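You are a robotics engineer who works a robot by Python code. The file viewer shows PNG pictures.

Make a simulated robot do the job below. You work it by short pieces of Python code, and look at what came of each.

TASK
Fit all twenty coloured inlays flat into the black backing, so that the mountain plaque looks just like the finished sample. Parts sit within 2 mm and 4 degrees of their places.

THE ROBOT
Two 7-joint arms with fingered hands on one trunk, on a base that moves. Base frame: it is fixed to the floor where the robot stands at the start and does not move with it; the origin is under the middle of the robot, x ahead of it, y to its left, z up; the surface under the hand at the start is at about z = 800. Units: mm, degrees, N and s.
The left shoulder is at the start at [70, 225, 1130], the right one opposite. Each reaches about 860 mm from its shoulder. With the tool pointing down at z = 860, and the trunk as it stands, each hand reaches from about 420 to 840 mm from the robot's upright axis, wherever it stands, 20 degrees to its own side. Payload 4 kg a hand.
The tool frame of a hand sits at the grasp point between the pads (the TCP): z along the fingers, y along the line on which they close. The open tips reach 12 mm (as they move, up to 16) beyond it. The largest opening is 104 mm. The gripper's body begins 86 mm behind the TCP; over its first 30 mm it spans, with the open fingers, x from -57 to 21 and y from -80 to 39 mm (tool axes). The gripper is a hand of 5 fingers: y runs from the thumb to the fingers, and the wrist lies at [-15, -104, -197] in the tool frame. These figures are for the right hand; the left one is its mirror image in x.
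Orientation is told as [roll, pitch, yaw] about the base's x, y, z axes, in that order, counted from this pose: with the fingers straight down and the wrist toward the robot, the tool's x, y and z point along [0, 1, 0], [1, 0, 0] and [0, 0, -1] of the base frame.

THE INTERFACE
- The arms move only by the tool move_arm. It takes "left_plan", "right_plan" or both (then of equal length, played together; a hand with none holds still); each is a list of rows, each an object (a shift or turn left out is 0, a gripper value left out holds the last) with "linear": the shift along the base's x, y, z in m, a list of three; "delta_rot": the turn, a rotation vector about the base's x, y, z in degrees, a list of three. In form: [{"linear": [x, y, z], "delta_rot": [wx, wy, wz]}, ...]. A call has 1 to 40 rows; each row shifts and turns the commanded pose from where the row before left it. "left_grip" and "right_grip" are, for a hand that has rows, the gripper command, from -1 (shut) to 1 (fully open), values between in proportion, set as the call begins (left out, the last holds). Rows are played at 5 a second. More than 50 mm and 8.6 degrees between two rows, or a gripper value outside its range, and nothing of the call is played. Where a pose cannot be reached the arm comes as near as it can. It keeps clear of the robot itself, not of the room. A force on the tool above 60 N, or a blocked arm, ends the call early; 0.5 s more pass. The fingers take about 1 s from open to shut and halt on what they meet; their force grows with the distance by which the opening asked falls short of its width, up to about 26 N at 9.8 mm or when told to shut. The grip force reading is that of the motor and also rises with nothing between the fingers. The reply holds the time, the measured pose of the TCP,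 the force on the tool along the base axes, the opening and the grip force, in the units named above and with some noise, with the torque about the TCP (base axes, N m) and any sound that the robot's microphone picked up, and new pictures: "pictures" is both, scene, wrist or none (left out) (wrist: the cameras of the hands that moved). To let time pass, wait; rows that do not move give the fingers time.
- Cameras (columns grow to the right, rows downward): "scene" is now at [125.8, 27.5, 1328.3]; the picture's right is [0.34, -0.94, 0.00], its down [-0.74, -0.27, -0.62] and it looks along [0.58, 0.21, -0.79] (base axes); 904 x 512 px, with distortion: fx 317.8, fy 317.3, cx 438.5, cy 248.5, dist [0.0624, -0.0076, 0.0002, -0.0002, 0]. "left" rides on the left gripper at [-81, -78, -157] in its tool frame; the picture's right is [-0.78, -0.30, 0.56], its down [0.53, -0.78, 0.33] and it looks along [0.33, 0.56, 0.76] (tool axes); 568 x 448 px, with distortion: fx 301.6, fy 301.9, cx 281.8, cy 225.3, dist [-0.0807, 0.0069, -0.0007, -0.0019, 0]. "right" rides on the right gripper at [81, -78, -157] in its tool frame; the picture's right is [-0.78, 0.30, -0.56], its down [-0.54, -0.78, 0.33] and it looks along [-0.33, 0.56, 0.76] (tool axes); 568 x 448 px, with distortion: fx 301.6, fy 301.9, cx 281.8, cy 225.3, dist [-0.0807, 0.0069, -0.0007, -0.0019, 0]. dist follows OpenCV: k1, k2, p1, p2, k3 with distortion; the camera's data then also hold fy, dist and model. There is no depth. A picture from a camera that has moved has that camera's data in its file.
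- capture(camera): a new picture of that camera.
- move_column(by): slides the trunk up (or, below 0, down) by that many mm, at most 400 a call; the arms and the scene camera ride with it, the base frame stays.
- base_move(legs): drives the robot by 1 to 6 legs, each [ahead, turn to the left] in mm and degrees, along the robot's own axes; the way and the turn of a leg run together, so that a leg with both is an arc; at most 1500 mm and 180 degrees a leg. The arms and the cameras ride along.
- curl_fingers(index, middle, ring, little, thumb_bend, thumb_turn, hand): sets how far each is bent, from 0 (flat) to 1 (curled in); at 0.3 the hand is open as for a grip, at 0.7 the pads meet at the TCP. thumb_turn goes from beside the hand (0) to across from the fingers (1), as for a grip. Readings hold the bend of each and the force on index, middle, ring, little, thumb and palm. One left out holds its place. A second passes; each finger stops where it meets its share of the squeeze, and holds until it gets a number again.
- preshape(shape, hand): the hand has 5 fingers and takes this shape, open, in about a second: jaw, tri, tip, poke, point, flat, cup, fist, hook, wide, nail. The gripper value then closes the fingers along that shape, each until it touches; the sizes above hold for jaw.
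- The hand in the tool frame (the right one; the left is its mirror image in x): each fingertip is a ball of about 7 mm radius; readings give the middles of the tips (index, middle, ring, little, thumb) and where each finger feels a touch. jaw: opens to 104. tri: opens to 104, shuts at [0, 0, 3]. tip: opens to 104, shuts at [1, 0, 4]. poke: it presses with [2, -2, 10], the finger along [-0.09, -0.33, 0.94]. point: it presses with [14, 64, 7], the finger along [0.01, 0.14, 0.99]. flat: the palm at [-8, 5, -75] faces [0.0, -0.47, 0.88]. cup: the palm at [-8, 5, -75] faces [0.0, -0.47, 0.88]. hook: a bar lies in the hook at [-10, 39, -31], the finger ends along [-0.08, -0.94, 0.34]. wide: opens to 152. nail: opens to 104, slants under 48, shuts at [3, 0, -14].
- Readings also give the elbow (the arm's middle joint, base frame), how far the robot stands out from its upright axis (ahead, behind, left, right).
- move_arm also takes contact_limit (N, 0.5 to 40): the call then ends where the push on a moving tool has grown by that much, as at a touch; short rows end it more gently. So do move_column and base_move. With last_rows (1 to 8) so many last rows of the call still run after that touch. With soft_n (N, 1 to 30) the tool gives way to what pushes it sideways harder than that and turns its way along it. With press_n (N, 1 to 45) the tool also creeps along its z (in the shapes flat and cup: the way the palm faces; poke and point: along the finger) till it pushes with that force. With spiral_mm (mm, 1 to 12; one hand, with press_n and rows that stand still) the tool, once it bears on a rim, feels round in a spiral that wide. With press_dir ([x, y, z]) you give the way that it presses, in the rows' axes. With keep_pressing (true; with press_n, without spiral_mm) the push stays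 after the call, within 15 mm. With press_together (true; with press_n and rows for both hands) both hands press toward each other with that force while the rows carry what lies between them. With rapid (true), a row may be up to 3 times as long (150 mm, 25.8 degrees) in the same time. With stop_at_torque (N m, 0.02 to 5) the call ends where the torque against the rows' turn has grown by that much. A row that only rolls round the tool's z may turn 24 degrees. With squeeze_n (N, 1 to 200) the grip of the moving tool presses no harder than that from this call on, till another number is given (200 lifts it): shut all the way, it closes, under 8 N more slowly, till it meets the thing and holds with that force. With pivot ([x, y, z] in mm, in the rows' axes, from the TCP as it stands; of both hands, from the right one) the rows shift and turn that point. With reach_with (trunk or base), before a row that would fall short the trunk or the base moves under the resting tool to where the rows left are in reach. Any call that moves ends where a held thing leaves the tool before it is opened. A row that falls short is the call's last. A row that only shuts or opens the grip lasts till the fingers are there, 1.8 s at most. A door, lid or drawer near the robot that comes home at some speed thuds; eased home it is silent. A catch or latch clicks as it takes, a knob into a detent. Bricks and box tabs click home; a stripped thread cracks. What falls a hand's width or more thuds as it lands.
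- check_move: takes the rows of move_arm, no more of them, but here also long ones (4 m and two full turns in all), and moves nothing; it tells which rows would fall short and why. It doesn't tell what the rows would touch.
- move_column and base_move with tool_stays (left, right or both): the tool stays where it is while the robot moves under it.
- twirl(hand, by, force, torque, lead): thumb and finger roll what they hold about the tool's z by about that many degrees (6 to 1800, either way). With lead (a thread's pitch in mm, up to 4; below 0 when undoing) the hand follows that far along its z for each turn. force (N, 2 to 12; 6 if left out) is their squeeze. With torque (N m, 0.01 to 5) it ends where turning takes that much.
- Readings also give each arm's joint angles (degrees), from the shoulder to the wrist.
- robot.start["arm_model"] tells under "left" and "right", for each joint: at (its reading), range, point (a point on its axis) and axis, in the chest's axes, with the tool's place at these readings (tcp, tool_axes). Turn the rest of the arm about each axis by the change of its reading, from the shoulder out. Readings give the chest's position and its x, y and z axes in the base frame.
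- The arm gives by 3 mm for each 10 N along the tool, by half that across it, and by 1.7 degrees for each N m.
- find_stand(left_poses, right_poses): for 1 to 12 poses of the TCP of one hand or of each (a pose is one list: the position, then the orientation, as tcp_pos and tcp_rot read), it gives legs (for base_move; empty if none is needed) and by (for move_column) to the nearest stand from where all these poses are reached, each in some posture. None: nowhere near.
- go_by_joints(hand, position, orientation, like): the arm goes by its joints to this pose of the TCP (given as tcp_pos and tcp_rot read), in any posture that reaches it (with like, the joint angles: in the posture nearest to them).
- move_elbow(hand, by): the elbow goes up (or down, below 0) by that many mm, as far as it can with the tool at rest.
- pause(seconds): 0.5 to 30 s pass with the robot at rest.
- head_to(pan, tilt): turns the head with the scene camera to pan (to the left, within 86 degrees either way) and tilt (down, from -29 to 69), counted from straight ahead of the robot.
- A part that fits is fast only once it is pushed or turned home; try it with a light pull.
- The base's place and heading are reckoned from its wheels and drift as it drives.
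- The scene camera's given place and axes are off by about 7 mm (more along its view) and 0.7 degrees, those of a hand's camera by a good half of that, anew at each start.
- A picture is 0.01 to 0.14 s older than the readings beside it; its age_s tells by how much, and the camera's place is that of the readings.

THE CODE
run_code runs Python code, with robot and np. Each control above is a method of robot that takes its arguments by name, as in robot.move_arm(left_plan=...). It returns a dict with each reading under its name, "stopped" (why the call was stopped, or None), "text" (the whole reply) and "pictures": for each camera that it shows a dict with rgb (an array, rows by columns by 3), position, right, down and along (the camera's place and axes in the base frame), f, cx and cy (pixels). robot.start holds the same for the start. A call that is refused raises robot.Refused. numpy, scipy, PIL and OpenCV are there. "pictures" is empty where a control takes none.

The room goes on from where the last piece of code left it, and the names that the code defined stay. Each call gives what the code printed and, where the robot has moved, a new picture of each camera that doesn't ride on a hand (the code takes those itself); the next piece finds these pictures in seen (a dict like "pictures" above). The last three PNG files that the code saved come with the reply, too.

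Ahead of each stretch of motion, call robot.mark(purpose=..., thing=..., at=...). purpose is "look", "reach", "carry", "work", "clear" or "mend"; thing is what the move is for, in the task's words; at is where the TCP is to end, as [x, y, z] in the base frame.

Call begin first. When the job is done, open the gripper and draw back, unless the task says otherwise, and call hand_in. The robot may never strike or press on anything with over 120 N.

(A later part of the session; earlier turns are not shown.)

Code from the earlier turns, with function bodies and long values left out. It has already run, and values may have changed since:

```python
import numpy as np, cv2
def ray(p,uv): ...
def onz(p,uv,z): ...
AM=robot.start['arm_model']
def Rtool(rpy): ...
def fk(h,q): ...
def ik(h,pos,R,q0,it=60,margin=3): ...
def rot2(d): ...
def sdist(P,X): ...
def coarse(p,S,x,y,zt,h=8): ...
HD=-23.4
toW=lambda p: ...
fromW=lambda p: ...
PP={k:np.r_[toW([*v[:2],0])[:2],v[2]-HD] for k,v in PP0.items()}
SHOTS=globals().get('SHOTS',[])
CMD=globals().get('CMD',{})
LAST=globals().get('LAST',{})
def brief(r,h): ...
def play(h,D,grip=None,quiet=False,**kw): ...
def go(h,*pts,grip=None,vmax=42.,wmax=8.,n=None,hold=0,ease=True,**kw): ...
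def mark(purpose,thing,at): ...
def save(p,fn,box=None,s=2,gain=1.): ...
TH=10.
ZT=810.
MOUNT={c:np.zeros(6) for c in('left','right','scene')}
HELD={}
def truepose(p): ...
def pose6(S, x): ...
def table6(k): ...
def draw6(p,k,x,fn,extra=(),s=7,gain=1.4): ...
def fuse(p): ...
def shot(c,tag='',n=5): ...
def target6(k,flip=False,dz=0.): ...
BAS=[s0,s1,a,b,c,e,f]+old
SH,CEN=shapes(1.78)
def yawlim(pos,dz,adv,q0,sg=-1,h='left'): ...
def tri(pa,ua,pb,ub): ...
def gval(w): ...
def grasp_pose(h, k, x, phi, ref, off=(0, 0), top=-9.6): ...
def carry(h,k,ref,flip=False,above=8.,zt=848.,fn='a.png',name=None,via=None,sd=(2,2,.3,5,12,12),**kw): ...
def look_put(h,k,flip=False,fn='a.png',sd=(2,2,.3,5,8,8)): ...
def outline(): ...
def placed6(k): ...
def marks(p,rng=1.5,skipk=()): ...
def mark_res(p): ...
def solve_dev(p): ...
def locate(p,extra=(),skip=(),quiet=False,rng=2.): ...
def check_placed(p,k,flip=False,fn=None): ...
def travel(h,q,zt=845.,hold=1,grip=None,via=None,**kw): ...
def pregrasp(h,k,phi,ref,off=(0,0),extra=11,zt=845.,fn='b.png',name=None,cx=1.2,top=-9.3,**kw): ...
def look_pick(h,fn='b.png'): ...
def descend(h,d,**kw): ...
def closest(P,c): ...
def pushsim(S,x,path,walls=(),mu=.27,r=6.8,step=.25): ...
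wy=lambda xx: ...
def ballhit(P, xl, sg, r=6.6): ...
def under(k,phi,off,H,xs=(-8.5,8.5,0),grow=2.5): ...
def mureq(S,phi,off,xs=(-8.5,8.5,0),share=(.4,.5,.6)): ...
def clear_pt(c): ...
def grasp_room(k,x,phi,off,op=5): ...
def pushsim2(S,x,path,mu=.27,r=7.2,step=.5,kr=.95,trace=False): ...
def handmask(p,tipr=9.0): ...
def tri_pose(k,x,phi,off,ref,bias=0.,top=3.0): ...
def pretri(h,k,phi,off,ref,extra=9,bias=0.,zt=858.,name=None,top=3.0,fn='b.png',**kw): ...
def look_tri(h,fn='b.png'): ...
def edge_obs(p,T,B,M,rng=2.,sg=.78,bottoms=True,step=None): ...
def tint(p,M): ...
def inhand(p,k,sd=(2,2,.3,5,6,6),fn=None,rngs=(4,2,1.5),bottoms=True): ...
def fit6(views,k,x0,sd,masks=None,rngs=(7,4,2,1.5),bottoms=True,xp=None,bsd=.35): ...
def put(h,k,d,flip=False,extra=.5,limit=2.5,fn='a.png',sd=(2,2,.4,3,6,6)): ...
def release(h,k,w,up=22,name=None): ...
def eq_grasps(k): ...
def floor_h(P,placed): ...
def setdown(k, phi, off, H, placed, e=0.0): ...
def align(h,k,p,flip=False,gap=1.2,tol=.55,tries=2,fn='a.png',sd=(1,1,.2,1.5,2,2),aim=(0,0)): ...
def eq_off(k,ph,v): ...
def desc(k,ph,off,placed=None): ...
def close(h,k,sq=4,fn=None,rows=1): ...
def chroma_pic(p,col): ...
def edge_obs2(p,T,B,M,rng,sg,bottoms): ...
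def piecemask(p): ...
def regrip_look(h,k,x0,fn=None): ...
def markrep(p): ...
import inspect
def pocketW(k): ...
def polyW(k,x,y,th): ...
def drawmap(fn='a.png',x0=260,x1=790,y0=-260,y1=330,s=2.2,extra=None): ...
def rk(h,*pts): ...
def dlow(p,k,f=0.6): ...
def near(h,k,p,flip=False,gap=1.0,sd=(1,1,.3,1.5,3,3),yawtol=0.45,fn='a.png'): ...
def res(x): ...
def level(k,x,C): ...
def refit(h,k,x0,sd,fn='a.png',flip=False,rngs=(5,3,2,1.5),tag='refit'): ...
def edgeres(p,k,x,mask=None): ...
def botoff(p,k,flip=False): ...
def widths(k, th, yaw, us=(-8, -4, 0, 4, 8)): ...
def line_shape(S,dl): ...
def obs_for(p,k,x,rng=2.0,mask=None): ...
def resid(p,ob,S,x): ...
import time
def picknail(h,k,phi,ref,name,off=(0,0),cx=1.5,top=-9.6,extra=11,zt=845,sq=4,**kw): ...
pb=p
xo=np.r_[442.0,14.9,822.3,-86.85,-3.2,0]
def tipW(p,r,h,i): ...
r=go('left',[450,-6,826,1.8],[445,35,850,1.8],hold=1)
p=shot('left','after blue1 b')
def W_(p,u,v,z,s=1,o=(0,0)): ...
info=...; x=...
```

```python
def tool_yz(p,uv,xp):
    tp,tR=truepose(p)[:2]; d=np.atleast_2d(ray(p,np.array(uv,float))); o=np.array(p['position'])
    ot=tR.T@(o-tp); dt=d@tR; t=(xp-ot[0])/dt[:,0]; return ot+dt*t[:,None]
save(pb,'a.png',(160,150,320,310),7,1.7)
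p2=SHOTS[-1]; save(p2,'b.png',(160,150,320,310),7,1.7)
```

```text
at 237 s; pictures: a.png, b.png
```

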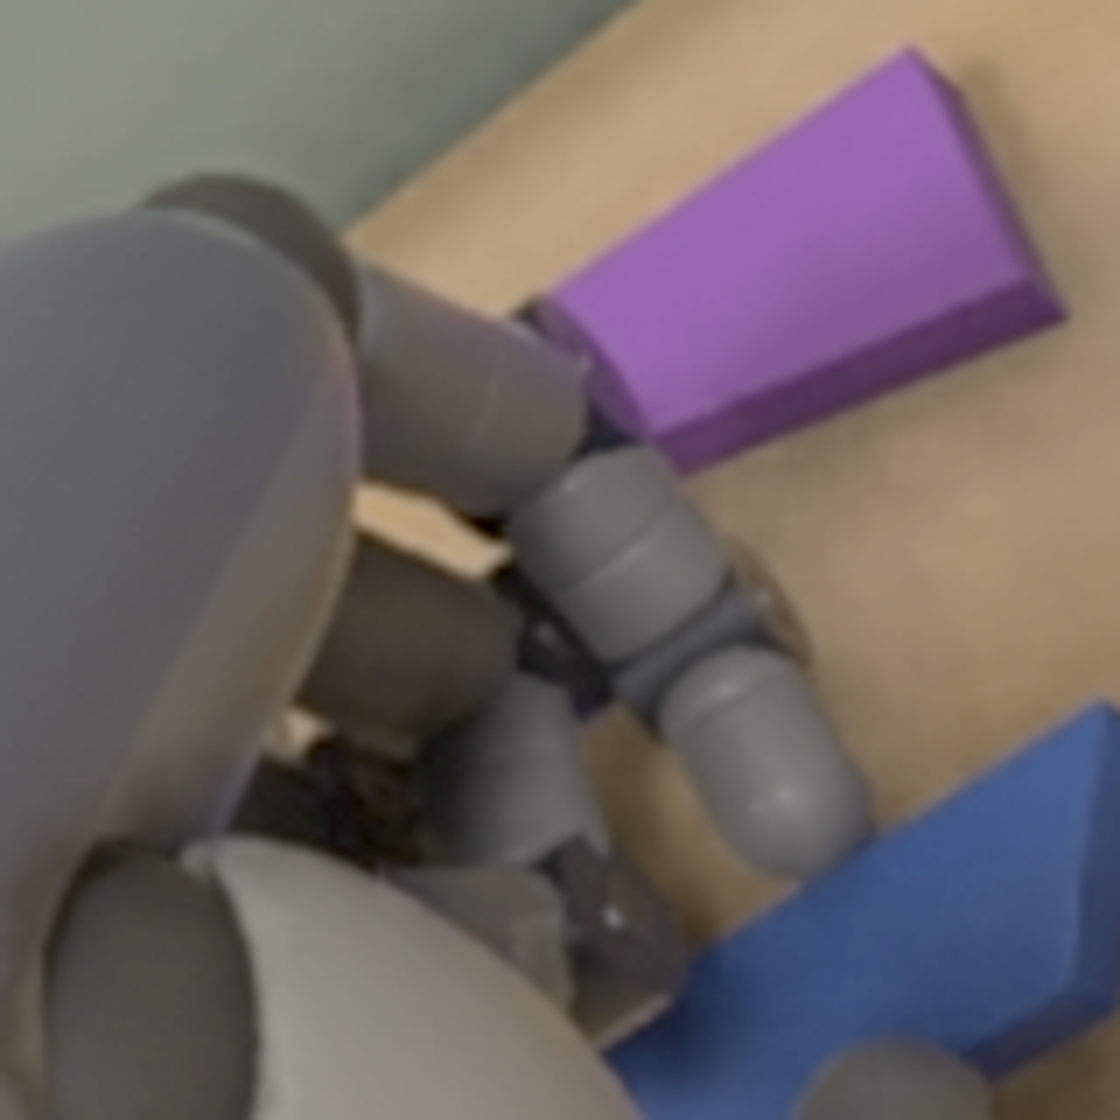

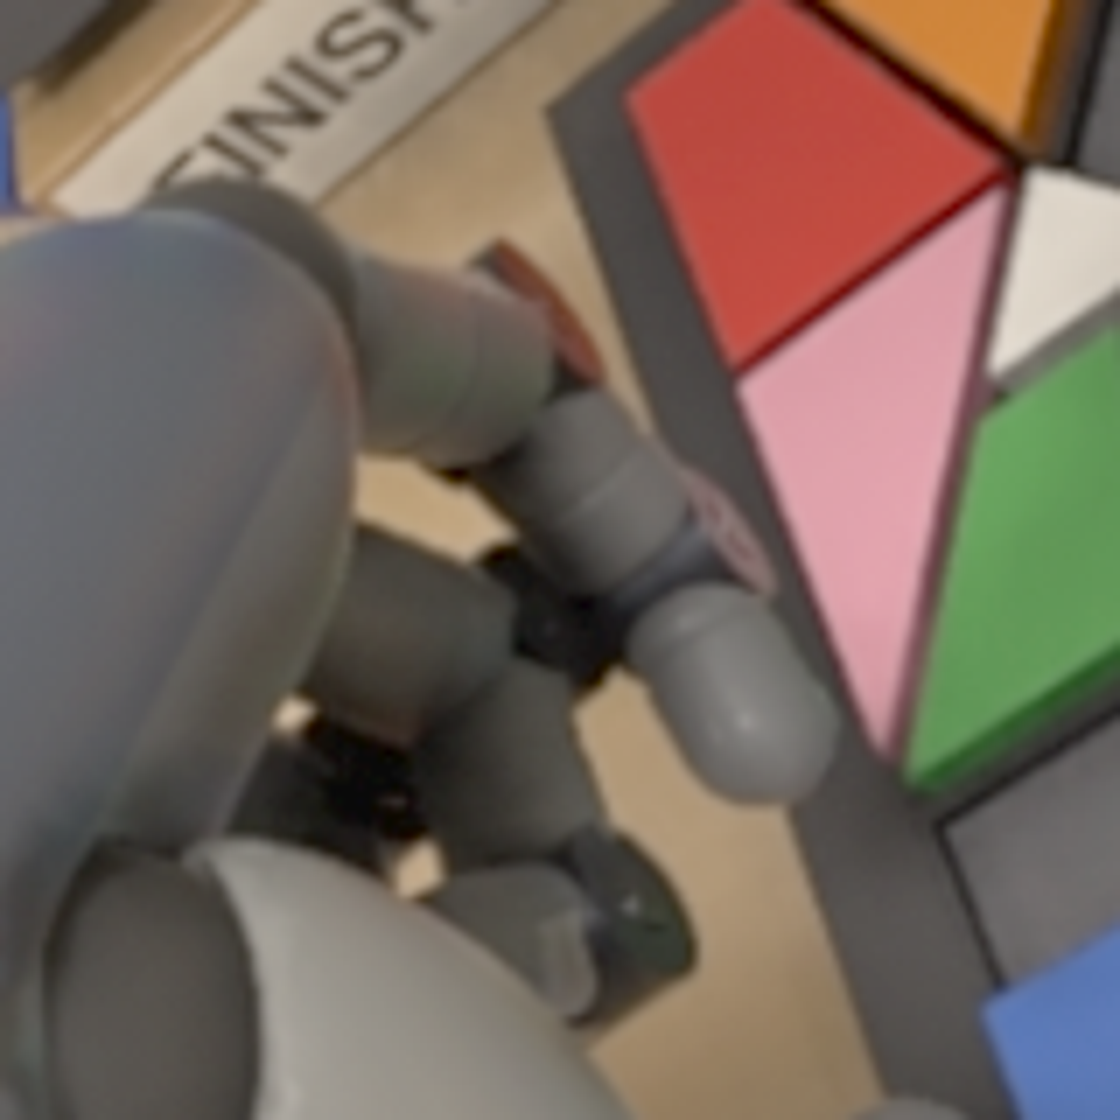

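```python
f_=lambda u,v:[u/7+160-.5,v/7+150-.5]
for xp in (-10,-12,-14):
    print(xp,'open28 PIP,DIP',np.round(tool_yz(p2,[f_(548,312),f_(728,530)],xp),1).tolist(),'closed',np.round(tool_yz(pb,[f_(592,365),f_(765,600)],xp),1).tolist())
print('tip',np.round(tool_yz(p2,[f_(752,718)],-2.1),1),np.round(tool_yz(pb,[f_(790,795)],-2.7),1))
for xp in (-2,-4,-6): print('MCP',np.round(tool_yz(p2,[f_(230,310),f_(225,178)],xp),1).tolist())
```

```text
-10 open28 PIP,DIP [[-10.0, 52.1, -39.1], [-10.0, 36.1, -20.8]] closed [[-10.0, 48.3, -34.7], [-10.0, 29.3, -18.5]]
-12 open28 PIP,DIP [[-12.0, 48.5, -42.4], [-12.0, 33.0, -24.7]] closed [[-12.0, 44.8, -38.2], [-12.0, 26.4, -22.5]]
-14 open28 PIP,DIP [[-14.0, 44.9, -45.8], [-14.0, 29.9, -28.6]] closed [[-14.0, 41.4, -41.7], [-14.0, 23.5, -26.5]]
tip [[ -2.1  23.7 -12.9]] [[ -2.7  15.6 -11.9]]
MCP [[-2.0, 41.6, -68.7], [-2.0, 57.3, -66.6]]
MCP [[-4.0, 38.7, -71.0], [-4.0, 54.0, -68.9]]
MCP [[-6.0, 35.8, -73.3], [-6.0, 50.6, -71.2]]
at 237 s; pictures: none, as the robot has not moved
```

```python
PP['purple']=np.array([724.2,264.9,362.9]); PP['blueM']=np.array([725.2,197.1,176.4])
def simset(k,path):
    out=[]
    for mu in (0.2,0.4):
        for kr in (0.8,1.15):
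            for dx in ([0,0],[1.2,1.2],[-1.2,-1.2]):
                out.append(pushsim2(SH[k],np.array(PP[k],float),np.array(path,float)+dx,mu=mu,kr=kr))
    out=np.array(out,float); return np.round(out.mean(0),1),np.round(out.std(0),1)
for path in ([(751,265),(712,267)],[(751,267),(712,269)],[(751,263),(712,265)]):
    print(path,simset('purple',path))
for path in ([(742,172),(742,195),(735,212)],[(738,173),(738,195),(730,210)],[(738,173),(736,195),(724,208)],[(740,173),(738,195),(727,212)],[(735,173),(734,195),(724,212)],[(760,184),(740,198),(728,212)]):
    print(path,simset('blueM',path))
```

```text
Traceback (most recent call last):
  File "code148", line 10, in <module>
    print(path,simset('purple',path))
               ~~~~~~^^^^^^^^^^^^^^^
  File "code148", line 8, in simset
    out=np.array(out,float); return np.round(out.mean(0),1),np.round(out.std(0),1)
ValueError: setting an array element with a sequence. The requested array has an inhomogeneous shape after 2 dimensions. The detected shape was (12, 2) + inhomogeneous part.
at 237 s; pictures: none, as the robot has not moved
```

```python
print(pushsim2(SH['purple'],np.array(PP['purple']),np.array([(751,265),(712,267.)])))
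def simset(k,path):
    out=[]
    for mu in (0.2,0.4):
        for kr in (0.8,1.15):
            for dx in ([0,0],[1.2,1.2],[-1.2,-1.2]):
                out.append(pushsim2(SH[k],np.array(PP[k],float),np.array(path,float)+dx,mu=mu,kr=kr)[0])
    out=np.array(out,float); return np.round(out.mean(0),1),np.round(out.std(0),1)
for path in ([(751,265),(712,267)],[(751,267),(712,269)],[(751,263),(712,265)]):
    print(path,simset('purple',path))
for path in ([(742,172),(742,195),(735,212)],[(738,173),(738,195),(730,210)],[(738,173),(736,195),(724,208)],[(740,173),(738,195),(727,212)],[(735,173),(734,195),(724,212)],[(760,184),(740,198),(728,212)]):
    print(path,simset('blueM',path))
```

```text
(array([691.07258733, 266.04079512, 365.23266267]), 99)
[(751, 265), (712, 267)] (array([691.1, 266. , 365.2]), array([1. , 0.5, 2.1]))
[(751, 267), (712, 269)] (array([691.3, 265.2, 368.9]), array([1.2, 0.6, 2.6]))
[(751, 263), (712, 265)] (array([691.2, 266.9, 361.6]), array([0.9, 0.5, 2.1]))
[(742, 172), (742, 195), (735, 212)] (array([715.4, 221.4, 206.9]), array([0.9, 2.4, 8.2]))
[(738, 173), (738, 195), (730, 210)] (array([715.5, 223.2, 199.2]), array([1.7, 1.6, 7. ]))
[(738, 173), (736, 195), (724, 208)] (array([715. , 223.5, 194.1]), array([2.3, 1.1, 5.8]))
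[(740, 173), (738, 195), (727, 212)] (array([712.6, 224.9, 200.9]), array([2.3, 1.9, 7.5]))
[(735, 173), (734, 195), (724, 212)] (array([714.7, 227.5, 192.8]), array([2.3, 1. , 5.9]))
[(760, 184), (740, 198), (728, 212)] (array([698.2, 211.4, 198.8]), array([0.8, 2.4, 5.5]))
at 237 s; pictures: none, as the robot has not moved
```

```python
rng_=np.random.default_rng(1); t0=time.time(); res_=[]
x0=np.array(PP['blueM'],float)
def ev(path,full=False):
    o=[pushsim2(SH['blueM'],x0,np.array(path,float)+dx,mu=mu,kr=kr,step=1.0)[0] for mu,kr,dx in ((.2,.8,[1,-1]),(.4,1.15,[-1,1]),(.3,1,[0,0]),(.2,1.15,[-1,-1]),(.4,.8,[1,1]))]
    return np.array(o)
def sc(path):
    o=ev(path); L_=np.linalg.norm(np.diff(np.array(path),axis=0),axis=1).sum()
    return np.mean(np.maximum(0,238-o[:,2])**2)/30+o[:,2].std()**2/40+np.mean(np.maximum(0,o[:,1]-222)**2)/10+np.mean(np.maximum(0,o[:,0]-715)**2)/10+np.mean(np.maximum(0,205-o[:,1])**2)/10+L_/40,o
best=None
cands=[[(757,180),(752,200),(735,222),(715,235)],[(760,183),(748,203),(730,220),(710,228)],[(752,175),(750,200),(738,220),(718,235)]]
for c_ in cands:
    s,o=sc(c_); print(c_,round(s,1),np.round(o,0).tolist())
    if best is None or s<best[0]: best=(s,np.array(c_,float),o)
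while time.time()-t0<25:
    c_=best[1]+rng_.normal(0,2.5,(4,2))*(rng_.random((4,1))<.6); c_[0]=np.clip(c_[0],[745,173],[763,190])
    if sdist(polyW('blueM',*x0),c_[:1])[0]**2<11**2 if False else closest is None: continue
    P_=polyW('blueM',*x0); dmin=min(np.linalg.norm(c_[0]-(a+np.clip((c_[0]-a)@(b-a)/((b-a)@(b-a)),0,1)*(b-a))) for a,b in zip(P_,np.roll(P_,-1,0)))
    if dmin<11: continue
    s,o=sc(c_)
    if s<best[0]: best=(s,c_,o)
print(round(best[0],2),np.round(best[1],1).tolist(),np.round(best[2],0).tolist())
```

```text
[(757, 180), (752, 200), (735, 222), (715, 235)] 8.8 [[697.0, 206.0, 236.0], [687.0, 221.0, 222.0], [691.0, 213.0, 228.0], [687.0, 216.0, 218.0], [699.0, 208.0, 241.0]]
[(760, 183), (748, 203), (730, 220), (710, 228)] 12.7 [[689.0, 206.0, 237.0], [681.0, 220.0, 217.0], [684.0, 214.0, 225.0], [680.0, 217.0, 214.0], [690.0, 207.0, 243.0]]
[(752, 175), (750, 200), (738, 220), (718, 235)] 11.4 [[698.0, 207.0, 232.0], [689.0, 222.0, 218.0], [693.0, 215.0, 224.0], [689.0, 217.0, 215.0], [699.0, 210.0, 238.0]]
2.68 [[762.4, 189.7], [761.5, 195.0], [736.8, 231.2], [702.6, 246.4]] [[704.0, 202.0, 240.0], [687.0, 213.0, 239.0], [695.0, 207.0, 241.0], [687.0, 209.0, 235.0], [706.0, 204.0, 244.0]]
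at 237 s; pictures: none, as the robot has not moved
```

```python
for c_ in ([(759,182),(754,200),(738,223),(722,233)],[(760,184),(757,199),(739,225),(722,235)]):
    print(c_,np.round(ev(c_),0).tolist())
print(simset('purple',[(751,266),(700,273)]))
def tcp_tip(x,y,z,yaw=0.,t=(-14,63.5)):
    uy=np.array([np.cos(np.radians(yaw)),np.sin(np.radians(yaw))]); ux=np.array([-uy[1],uy[0]])
    c=np.array([x,y])-t[0]*ux-t[1]*uy; return [c[0],c[1],z,yaw]
print(rk('left',tcp_tip(751,266,835),tcp_tip(751,266,809),tcp_tip(700,273,809),tcp_tip(760,184,825),tcp_tip(760,184,809),tcp_tip(722,235,809))[:200])
mark('reach','purple inlay',tcp_tip(751,266,809.5)[:3])
r=robot.preshape(shape='point',hand='left'); LAST['r']=r; brief(r,'left')
r=go('left',tcp_tip(720,245,850),tcp_tip(751,266,826),hold=1)
p=shot('left','behind purple'); locate(p); print(np.round(tipW(p,r,'left',0),1)); save(p,'a.png',(100,60,450,330),3,1.3)
```

```text
[(759, 182), (754, 200), (738, 223), (722, 233)] [[702.0, 205.0, 232.0], [694.0, 217.0, 219.0], [697.0, 211.0, 225.0], [693.0, 213.0, 216.0], [704.0, 207.0, 237.0]]
[(760, 184), (757, 199), (739, 225), (722, 235)] [[704.0, 204.0, 234.0], [695.0, 215.0, 222.0], [699.0, 210.0, 227.0], [695.0, 212.0, 218.0], [706.0, 206.0, 237.0]]
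(array([679.6, 268.5, 373.2]), array([1.4, 1.2, 4.2]))
every row is in reach
left fingertips at the last pose, as now bent (base frame): [[905.0, 289.0, 822.0], [885.0, 309.0, 856.0], [889.0, 325.0, 865.0], [892.0, 336.0, 871.0], [865.0, 306.0, 824.0]]
t238.5 left tcp [442.7  36.1 849.5] rpy [0.  0.  1.8] cmd [445.   35.  850.    1.8] F [0.1 0.1 0.2] w 0.4 gf 0.1 tips [-14.7, 66.9, -2.4] [-18.7, 33.9, -27.7] ff [0.0, 0.0, 0.0, 0.1, 0.0, 0.0] stop None
t241.1 left tcp [687.8 281.  823. ] rpy [ 0.1 -0.3 -0.1] cmd [687.5 280.  826.    0. ] F [-0.4 -0.5 -0.2] w 95.9 gf 0.1 tips [-13.5, 62.3, -0.5] [-17.6, 31.9, -26.8] ff [0.1, 0.0, 0.1, 0.0, 0.0, 0.0] stop None
    {"left joints allow a turn about the tool's z of": [70.0, -100.0]}
locate dev [-0.04 -0.96  0.   -0.    0.   -0.01] sd [0.36 0.21 0.45] ribs 0  edges 0  {'blueM': 0.21} true-cmd [ 0.56  0.14 -2.86] [ 0.12 -0.38 -0.03]
[750.3 266.6 824. ]
at 241 s; pictures: scene, a.png
```

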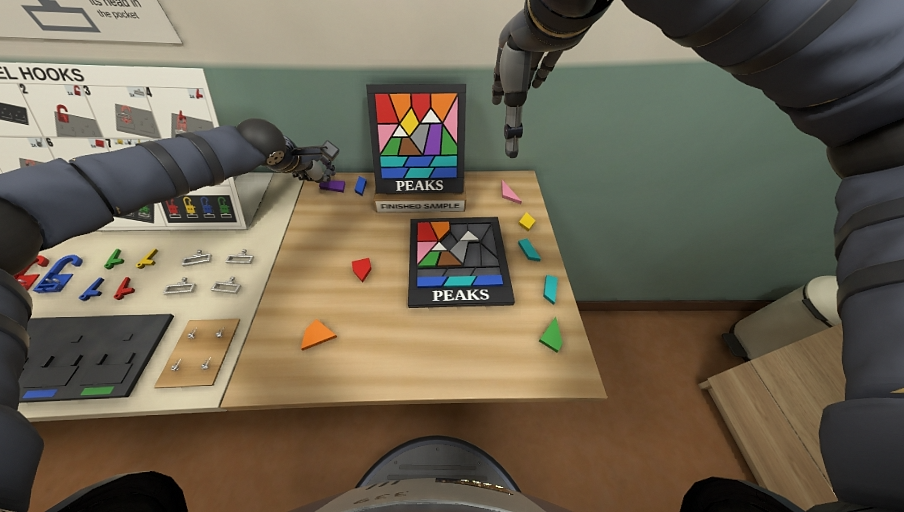

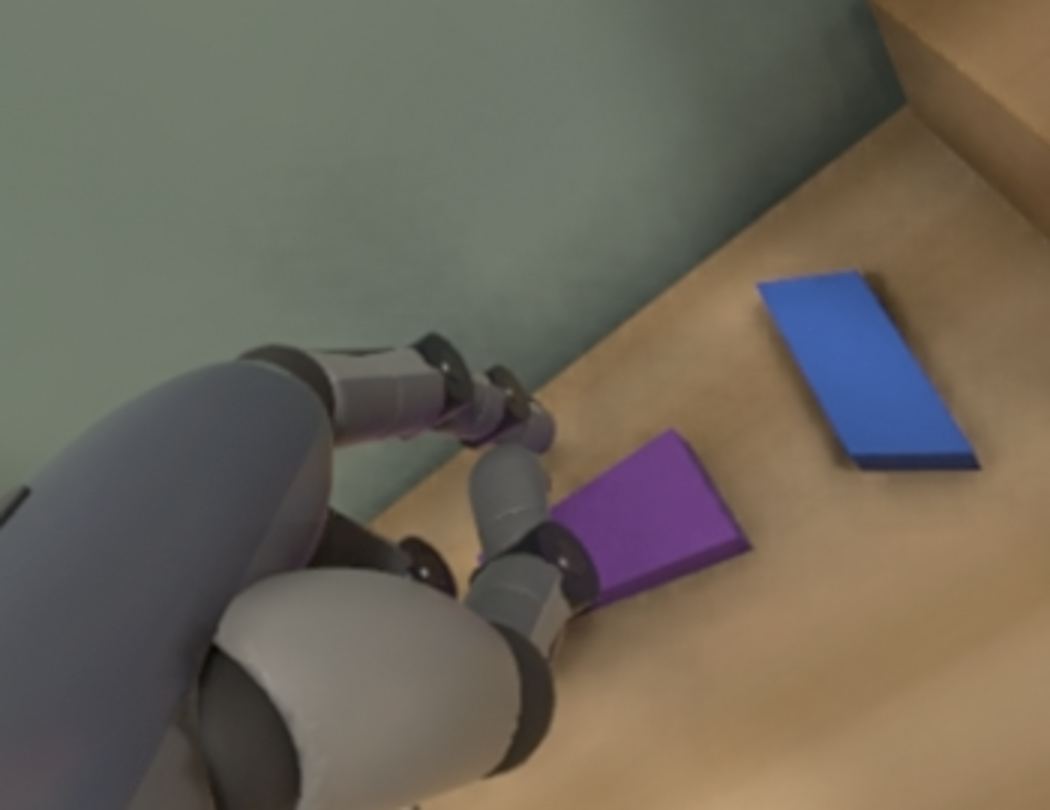

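```python
mark('work','purple inlay',tcp_tip(700,272,810.5)[:3])
r=go('left',tcp_tip(750,266,810.5),tcp_tip(700,271,810.5),vmax=6,contact_limit=4)
if not r['stopped']:
    mark('reach','middle blue inlay',tcp_tip(761,184,810.5)[:3])
    r=go('left',tcp_tip(706,268,824),tcp_tip(740,215,830),tcp_tip(761,184,824),vmax=25,hold=1)
    p=shot('left','behind blueM'); HELD['x']='purple'; locate(p); HELD.pop('x'); print(np.round(tipW(p,r,'left',0),1)); save(p,'a.png',(60,60,450,400),2.8,1.3)
```

```text
t244.2 left tcp [637.3 285.3 810.5] rpy [ 0.2 -0.3 -0. ] cmd [636.5 285.  810.5   0. ] F [-0.1 -0.6 -0.3] w 95.9 gf 0.1 tips [-13.9, 63.6, -0.7] [-17.6, 31.9, -26.8] ff [0.1, 0.0, 0.0, 0.1, 0.1, 0.0] stop None
    {"left joints allow a turn about the tool's z of": [100.0, -130.0]}
t245.9 left tcp [698.7 198.  823.4] rpy [ 0.2 -0.2  0.1] cmd [697.5 198.  824.    0. ] F [-0.  -0.4  0. ] w 95.9 gf 0.0 tips [-13.9, 63.6, -0.7] [-17.6, 31.9, -26.8] ff [0.1, 0.0, 0.0, 0.1, 0.0, 0.0] stop None
    {"left joints allow a turn about the tool's z of": [80.0, -90.0]}
locate dev [0. 0. 0. 0. 0. 0.] sd [0.6 0.6 0.5] ribs 0  edges 0  {} true-cmd [ 1.53  0.44 -0.63] [ 0.11 -0.18  0.13]
[762.7 184.7 824.2]
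at 246 s; pictures: scene, a.png
```

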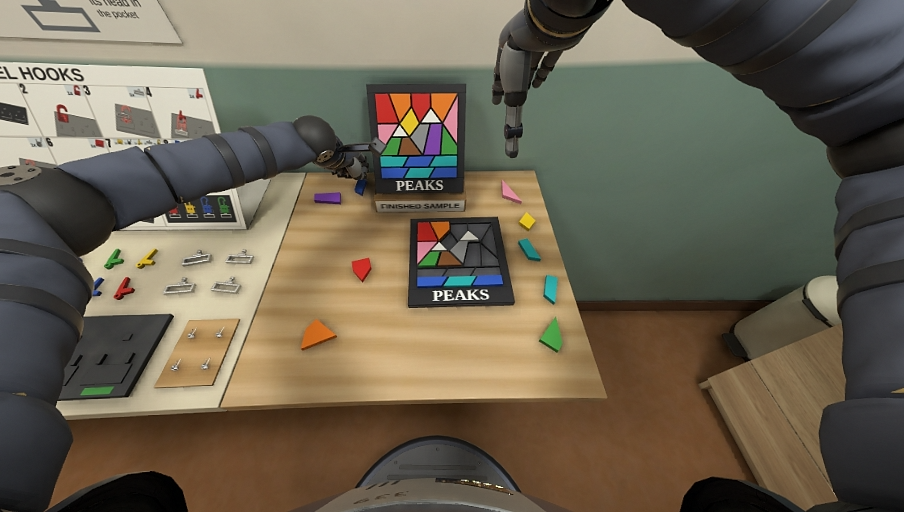

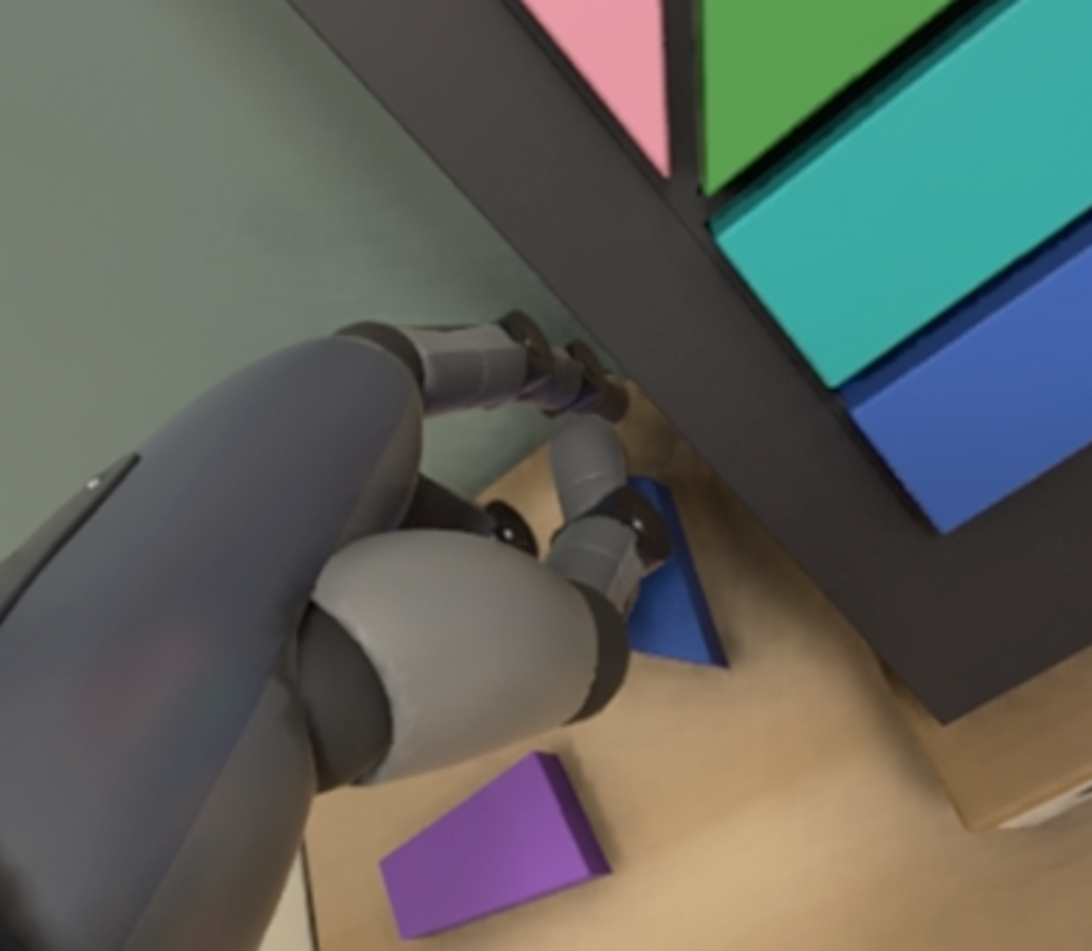

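```python
o=coarse(p,SH['purple'],680,268,ZT,TH); print(o[:2]); PP['purple']=np.array(o[0][0])
print(np.round(polyW('purple',*PP['purple']),0).tolist())
mark('work','middle blue inlay',tcp_tip(721,234,810)[:3])
r=go('left',tcp_tip(759,183.5,810),tcp_tip(756,199,810),tcp_tip(738,224.5,810),tcp_tip(721,234.5,810),vmax=6,contact_limit=4)
if not r['stopped']:
    mark('clear','middle blue inlay',[600,330,900])
    r=go('left',tcp_tip(725,241,826),[630,290,870,0],hold=1,vmax=30)
    p=shot('left','after push'); HELD['x']='blueM'; locate(p); HELD.pop('x'); save(p,'a.png',s=2)
    o=coarse(p,SH['blueM'],699,210,ZT,TH); print(o[:3])
```

```text
[(array([678.37843532, 266.36409298,   8.49641858]), np.float64(2.820132689756021)), (array([683.0910126 , 270.88583287, 187.44639506]), np.float64(3.338971782235288))]
[[668.0, 297.0], [662.0, 236.0], [694.0, 241.0], [690.0, 300.0]]
t249.6 left tcp [658.5 250.4 809.3] rpy [ 0.  -0.2  0.2] cmd [657.5 248.5 810.    0. ] F [-0.4  0.8  0.4] w 95.9 gf 0.0 tips [-13.9, 63.6, -0.7] [-17.6, 31.9, -26.8] ff [0.1, 0.1, 0.0, 0.0, 0.0, 0.0] stop None
    {"left joints allow a turn about the tool's z of": [90.0, -120.0]}
t250.8 left tcp [631.9 290.1 870.5] rpy [-0.  -0.3  0.1] cmd [630. 290. 870.   0.] F [ 0.6  0.4 -0.3] w 95.9 gf 0.0 tips [-13.9, 63.6, -0.7] [-17.6, 31.9, -26.8] ff [0.1, 0.1, 0.1, 0.0, 0.0, 0.0] stop None
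    {"left joints allow a turn about the tool's z of": [110.0, -140.0]}
locate dev [-1.21  0.01 -0.46  0.    0.02 -0.01] sd [0.39 0.31 0.46] ribs 0  edges 0  {'purple': 0.53} true-cmd [ 0.95  0.43 -0.14] [ 0.05 -0.25  0.09]
[(array([697.69018984, 210.49995674,  47.8966106 ]), np.float64(4.225191550064162)), (array([697.69009707, 210.49991912, 227.89632401]), np.float64(4.225754581750528))]
at 251 s; pictures: scene, a.png
```

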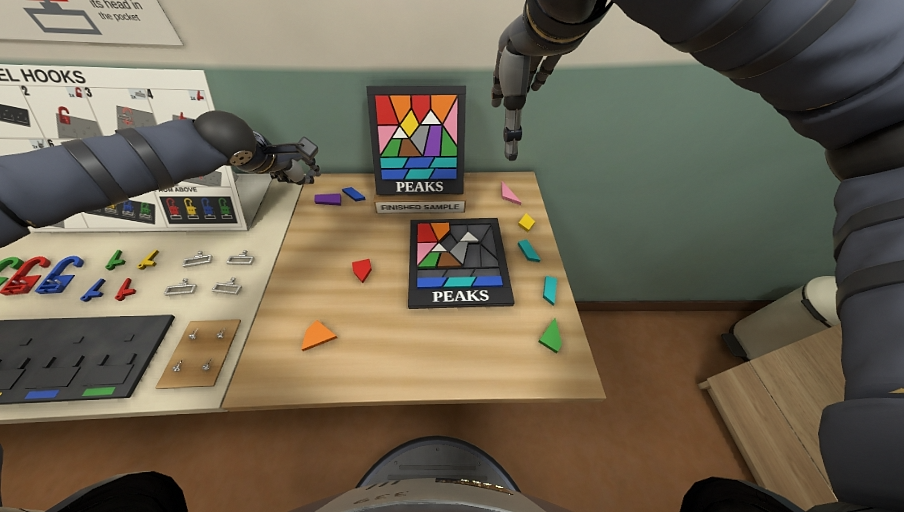

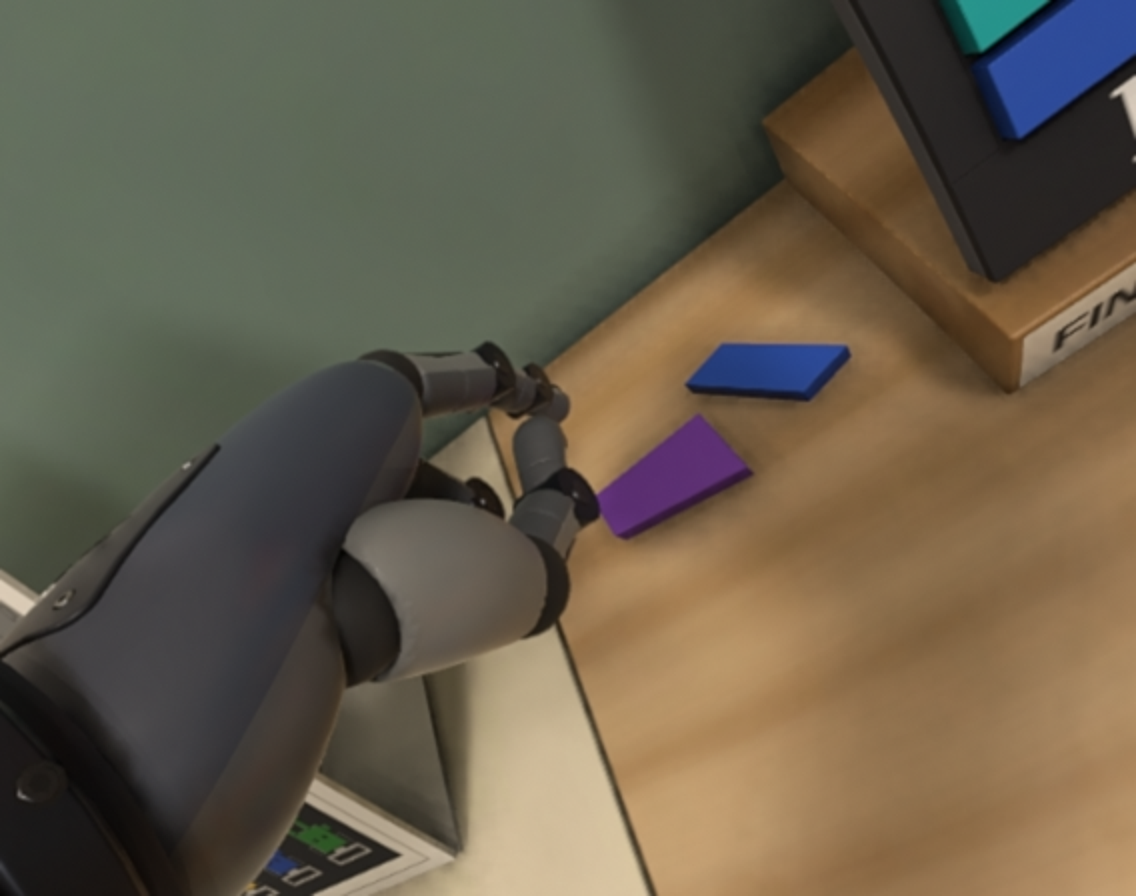

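```python
PP['blueM']=np.array([697.7,210.5,227.9])
x,info=fit6([p],'purple',table6('purple'),(3,3,.05,3,.05,.05),rngs=(3,2,1.5)); print(x,info); 
ql=LAST['r']['left_joint angles']; print(ql, fk('left',ql)[:2], fk('right',ql)[:2])
print(len(fk('right',ql)), [np.shape(a) for a in fk('right',ql)])
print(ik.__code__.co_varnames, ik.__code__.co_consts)
print(LAST['r']['chest position'], LAST['r']['right_joint angles'])
```

```text
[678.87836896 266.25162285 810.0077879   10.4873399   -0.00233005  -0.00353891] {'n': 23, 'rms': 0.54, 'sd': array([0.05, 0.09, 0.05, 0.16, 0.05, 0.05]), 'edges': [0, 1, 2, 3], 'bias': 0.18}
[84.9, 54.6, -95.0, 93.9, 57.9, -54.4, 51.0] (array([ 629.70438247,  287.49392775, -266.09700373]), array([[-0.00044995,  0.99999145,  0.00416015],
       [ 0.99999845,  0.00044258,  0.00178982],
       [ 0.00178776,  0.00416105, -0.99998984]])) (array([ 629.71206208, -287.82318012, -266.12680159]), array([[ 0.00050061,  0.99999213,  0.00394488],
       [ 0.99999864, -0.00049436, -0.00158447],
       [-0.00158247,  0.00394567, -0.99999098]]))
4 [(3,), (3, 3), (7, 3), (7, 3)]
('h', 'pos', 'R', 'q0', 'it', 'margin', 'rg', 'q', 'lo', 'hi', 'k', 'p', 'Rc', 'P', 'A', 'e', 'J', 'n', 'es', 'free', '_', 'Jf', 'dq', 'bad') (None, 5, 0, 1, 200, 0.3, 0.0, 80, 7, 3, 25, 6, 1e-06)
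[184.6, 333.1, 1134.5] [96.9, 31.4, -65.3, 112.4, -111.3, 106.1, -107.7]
at 251 s; pictures: none, as the robot has not moved
```

```python
PP['purple']=np.array([678.7,266.3,370.2])
qr=np.array(LAST['r']['right_joint angles']); CZ=1131.
def sweep(q0,q1,n=21):
    out=[]
    for t in np.linspace(0,1,n):
        q=q0+(q1-q0)*t; P_,R_t,JP,_=fk('right',q); P_=P_+[0,0,CZ]
        pts=np.array([P_+R_t@np.array(v) for v in ([0,60,5],[0,-60,5],[-50,60,-20],[81,-78,-157],[-15,-104,-197])]); out.append(np.r_[P_,pts[:,0].max(),pts[:,2].min(),pts[:,1].max(),JP[3]+[0,0,CZ]])
    return np.array(out)
for pos,yaw in (((380,-170,930),52),((400,-150,960),30),((360,-185,900),52)):
  for seed in ([60,40,-40,120,60,-80,50],[90,30,-70,120,65,-90,50]):
    o=ik('right',np.array(pos,float)-[0,0,CZ],Rtool(0,0,yaw),np.array(seed,float)); q1=np.array(o[0]); s=sweep(qr,q1)
    a,b=s[0,:3],s[-1,:3]; u=(b-a)/np.linalg.norm(b-a); dv=s[:,:3]-a; dev=np.linalg.norm(dv-np.outer(np.clip(dv@u,0,np.linalg.norm(b-a)),u),axis=1).max()
    print(pos,yaw,np.round(q1),o[1:], 'dev',round(dev),'xmax',round(s[:,3].max()),'zmin',round(s[:,4].min()),'ymax',round(s[:,5].max()),'elbow',np.round(s[-1,6:]))
print(np.round(s[::2]))
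```

```text
Traceback (most recent call last):
  File "code155", line 11, in <module>
    o=ik('right',np.array(pos,float)-[0,0,CZ],Rtool(0,0,yaw),np.array(seed,float)); q1=np.array(o[0]); s=sweep(qr,q1)
                                              ~~~~~^^^^^^^^^
TypeError: Rtool() takes 1 positional argument but 3 were given
at 251 s; pictures: none, as the robot has not moved
```

```python
for pos,yaw in (((380,-170,930),52),((400,-150,960),30),((360,-185,900),52)):
  for seed in ([60,40,-40,120,60,-80,50],[90,30,-70,120,65,-90,50]):
    o=ik('right',np.array(pos,float)-[0,0,CZ],Rtool([0,0,yaw]),np.array(seed,float)); q1=np.array(o[0]); s=sweep(qr,q1)
    a,b=s[0,:3],s[-1,:3]; u=(b-a)/np.linalg.norm(b-a); dv=s[:,:3]-a; dev=np.linalg.norm(dv-np.outer(np.clip(dv@u,0,np.linalg.norm(b-a)),u),axis=1).max()
    print(pos,yaw,np.round(q1),o[1:], 'dev',round(dev),'xmax',round(s[:,3].max()),'zmin',round(s[:,4].min()),'ymax',round(s[:,5].max()),'elbow',np.round(s[-1,6:]))
print(np.round(s[::2]))
print(rk('right',[400,-170,950,30],[345,-195,860,52],[345,-195,814,52],[345,-195,860,52],[504,-99,860,90])[:1200])
```

```text
(380, -170, 930) 52 [ 43.  65. -39. 139.  76. -72.  13.] (0.0,) dev 246 xmax 562 zmin 925 ymax 80 elbow [ 183. -520. 1033.]
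(380, -170, 930) 52 [ 68.  72. -66. 139.  78. -60.  16.] (0.0,) dev 233 xmax 562 zmin 925 ymax 74 elbow [ 182. -534. 1094.]
(400, -150, 960) 30 [ 52.  53. -41. 141.  63. -91.  42.] (np.float64(2.2574754670901123),) dev 283 xmax 562 zmin 955 ymax 109 elbow [ 245. -481. 1015.]
(400, -150, 960) 30 [ 72.  61. -63. 141.  66. -78.  48.] (np.float64(2.266457487453214),) dev 264 xmax 562 zmin 955 ymax 102 elbow [ 238. -506. 1085.]
(360, -185, 900) 52 [ 31.  70. -33. 141.  74. -66.   9.] (np.float64(4.460625247173014),) dev 223 xmax 562 zmin 894 ymax 68 elbow [ 146. -532. 1035.]
(360, -185, 900) 52 [ 57.  77. -63. 141.  75. -56.  12.] (np.float64(4.470398626267293),) dev 214 xmax 562 zmin 894 ymax 63 elbow [ 151. -543. 1089.]
[[ 501.  -86. 1106.  562. 1101.   -5.  358. -382. 1174.]
 [ 443.  -33. 1079.  505. 1057.  -19.  347. -404. 1154.]
 [ 381.    8. 1095.  428. 1040.   23.  332. -426. 1135.]
 [ 344.   30. 1145.  452. 1068.   53.  315. -446. 1118.]
 [ 350.   29. 1203.  474. 1130.   63.  296. -465. 1104.]
 [ 395.    9. 1237.  477. 1164.   52.  274. -482. 1093.]
 [ 458.  -26. 1225.  489. 1102.   26.  250. -498. 1085.]
 [ 506.  -69. 1162.  534. 1055.  -12.  226. -512. 1081.]
 [ 511. -112. 1067.  520. 1035.  -54.  201. -524. 1080.]
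 [ 461. -152.  968.  509.  946.  -97.  176. -535. 1083.]
 [ 363. -186.  900.  439.  894. -138.  151. -543. 1089.]]
right hand would fall short: row 5 (row 5: joint 3, 7 at its end (1 is at the shoulder); short by 131.0 mm and 27.0 degrees; another posture of the arm reaches the last pose; with reach_with the robot looks for a place from which the rows are in reach)
right fingertips at the last pose, as now bent (base frame): [[623.0, 97.0, 857.0], [639.0, 91.0, 856.0], [654.0, 84.0, 860.0], [667.0, 76.0, 879.0], [582.0, -13.0, 858.0]]
at 251 s; pictures: scene
```

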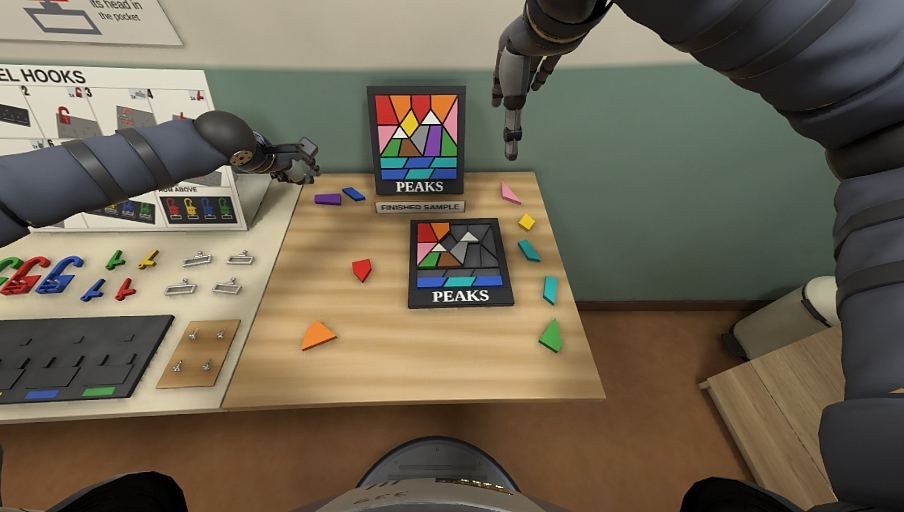

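```python
pg=[s for s in SHOTS if s.get('tag','')=='after green1'][-1]
for z in (720,750,800): print(z,'lamp base',W_(pg,160,100,z,2),'desk corner',W_(pg,125,150,z,2),W_(pg,372,310,z-700,2))
ps=shot('scene','s')
for z in (720,750,800): print(z,'desk corner',W_(ps,700,384,z),W_(ps,842,324,z),W_(ps,762,508,z))
```

```text
720 lamp base [[  345.8 -2280.4   720. ]] desk corner [[  536.4 -2335.2   720. ]] [[  518.8 -1734.2    20. ]]
750 lamp base [[  358.2 -2020.3   750. ]] desk corner [[  528.  -2069.2   750. ]] [[  517.  -1677.5    50. ]]
800 lamp base [[  378.8 -1586.9   800. ]] desk corner [[  514.  -1625.8   800. ]] [[  513.9 -1583.    100. ]]
720 desk corner [[ 306.  -462.6  720. ]] [[ 426.  -782.6  720. ]] [[ 140.6 -460.2  720. ]]
750 desk corner [[ 297.5 -439.9  750. ]] [[ 411.6 -744.2  750. ]] [[ 140.2 -437.6  750. ]]
800 desk corner [[ 283.3 -402.   800. ]] [[ 387.6 -680.3  800. ]] [[ 139.5 -399.9  800. ]]
at 251 s; pictures: none, as the robot has not moved
```

```python
for k,ph,offs,ref in (('green2',178,(-8,-6.5,-4,4,6.5,8),52),('green2',218,(-5.8,),92),('orange2',145,(1.3,),19)):
    for off in offs:
        m=mureq(SH[k],ph,off); 
        try:
            q,w=tri_pose(k,table6(k),ph,off,ref,top=3.6)
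            c=rot2(-PP[k][2])@(q[:2]-PP[k][:2])
        except Exception as e: q=w=c=str(e)
        print(k,ph,off,[np.round(np.array(a,float),2).tolist() if a is not None else None for a in m] if m is not None else None,'tcp',np.round(q,1) if not isinstance(q,str) else q,'in piece',np.round(c,1) if not isinstance(c,str) else '',w)
print(MOUNT, len(BAS), [b.get('cam') for b in BAS], [b.get('tag') for b in BAS])
```

```text
Traceback (most recent call last):
  File "code158", line 8, in <module>
    print(k,ph,off,[np.round(np.array(a,float),2).tolist() if a is not None else None for a in m] if m is not None else None,'tcp',np.round(q,1) if not isinstance(q,str) else q,'in piece',np.round(c,1) if not isinstance(c,str) else '',w)
                             ~~~~~~~~^^^^^^^^^
ValueError: setting an array element with a sequence. The requested array has an inhomogeneous shape after 2 dimensions. The detected shape was (3, 3) + inhomogeneous part.
at 251 s; pictures: none, as the robot has not moved
```

```python
for k,ph,offs,ref in (('green2',178,(-8,-6.5,-4,4,6.5,8),52),('green2',218,(-5.8,),92),('orange2',145,(1.3,),19)):
    for off in offs:
        m=mureq(SH[k],ph,off); 
        try:
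            q,w=tri_pose(k,table6(k),ph,off,ref,top=3.6)
            c=rot2(-PP[k][2])@(q[:2]-PP[k][:2])
            print(k,ph,off,round(m[0],2),'tcp',np.round(q,1),'in piece',np.round(c,1),round(w,1))
        except Exception as e: print(k,ph,off,e)
print(m)
print(MOUNT, len(BAS), [b.get('cam') for b in BAS], [b.get('tag') for b in BAS])
```

```text
green2 178 -8 0.04 tcp [ 334.8 -192.3  813.6   52.1] in piece [ 2.1 -8.1] 32.5
green2 178 -6.5 0.04 tcp [ 336.  -193.3  813.6   52.1] in piece [ 2.2 -6.6] 32.4
green2 178 -4 0.04 tcp [ 337.9 -194.8  813.6   52.1] in piece [ 2.3 -4.1] 32.2
green2 178 4 0.88 tcp [ 345.3 -198.3  813.6   52.1] in piece [0.7 4. ] 27.9
green2 178 6.5 0.89 tcp [ 347.9 -199.1  813.6   52.1] in piece [-0.1  6.5] 25.9
green2 178 8 0.9 tcp [ 349.4 -199.6  813.6   52.1] in piece [-0.6  8. ] 24.7
green2 218 -5.8 0.0 tcp [ 336.7 -192.7  813.6   92.1] in piece [ 1.3 -6.3] 29.7
orange2 145 1.3 0.1 tcp [344.6 210.1 813.6  19.2] in piece [-2.  3.] 38.4
(np.float64(0.10464263381245033), [(np.float64(28.84793781337232), array([-3.45824917, 23.41109123]), array([-0.56693194,  0.82376463])), (np.float64(29.1612590779259), array([ 4.39374236, 25.37544631]), array([0.81912995, 0.573608  ])), (np.float64(-22.913629326297038), array([  0.74399268, -16.33709104]), array([ 0.08424353, -0.9964452 ]))])
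{'left': array([-3.55101911, -4.56352379,  7.14697732, -0.32783326, -0.45814763, -0.2165231 ]), 'right': array([ 3.06561475, -3.19477005,  4.28847129, -0.26217358,  0.14891268,  0.20978266]), 'scene': array([0., 0., 0., 0., 0., 0.])} 9 ['left', 'right', 'left', 'left', 'left', 'left', 'left', 'left', 'right'] ['start', 'start', 'way', 'hover', 'pre', 'lift', 'over', 'old', 'old']
at 251 s; pictures: none, as the robot has not moved
```

```python
tgt=np.array([372.,-180,900]); yaw=52.1
o=ik('right',tgt-[0,0,CZ],Rtool([0,0,yaw]),np.array([75,60,-62,135,70,-65,20.])); print(np.round(o[0]),o[1])
mark('reach','right green inlay',[336,-193,814])
r=robot.preshape(shape='tri',hand='right'); LAST['r']=r
try:
    r=robot.go_by_joints(hand='right',position=np.round(fromW(tgt),1).tolist(),orientation=[0,0,round(yaw+HD,2)],like=[float(round(a,1)) for a in o[0]])
    LAST['r']=r; CMD['right']=np.r_[tgt,yaw]; brief(r,'right'); print(r['right_joint angles'],toW(r['right_elbow']),r['chest position'])
    p=shot('right','r way'); save(p,'a.png',s=2)
except robot.Refused as e: print('refused',e)
```

```text
[ 62.  75. -68. 140.  73. -56.  14.] 0.0
t256.4 right tcp [ 372.4 -180.3  899.3] rpy [-0.3  0.1 52.2] cmd [ 372.  -180.   900.    52.1] F [ 0.3 -0.3 -0.5] w 102.3 gf 0.1 tips [8.7, 57.7, 3.1] [-0.2, -60.3, 2.2] ff [0.1, 0.0, 0.0, 0.0, 0.0, 0.1] stop None
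[60.6, 76.1, -66.9, 140.6, 73.4, -55.6, 13.1] [ 164.13506877 -538.17664312 1091.4       ] [184.2, 333.8, 1131.0]
at 256 s; pictures: scene, a.png
```

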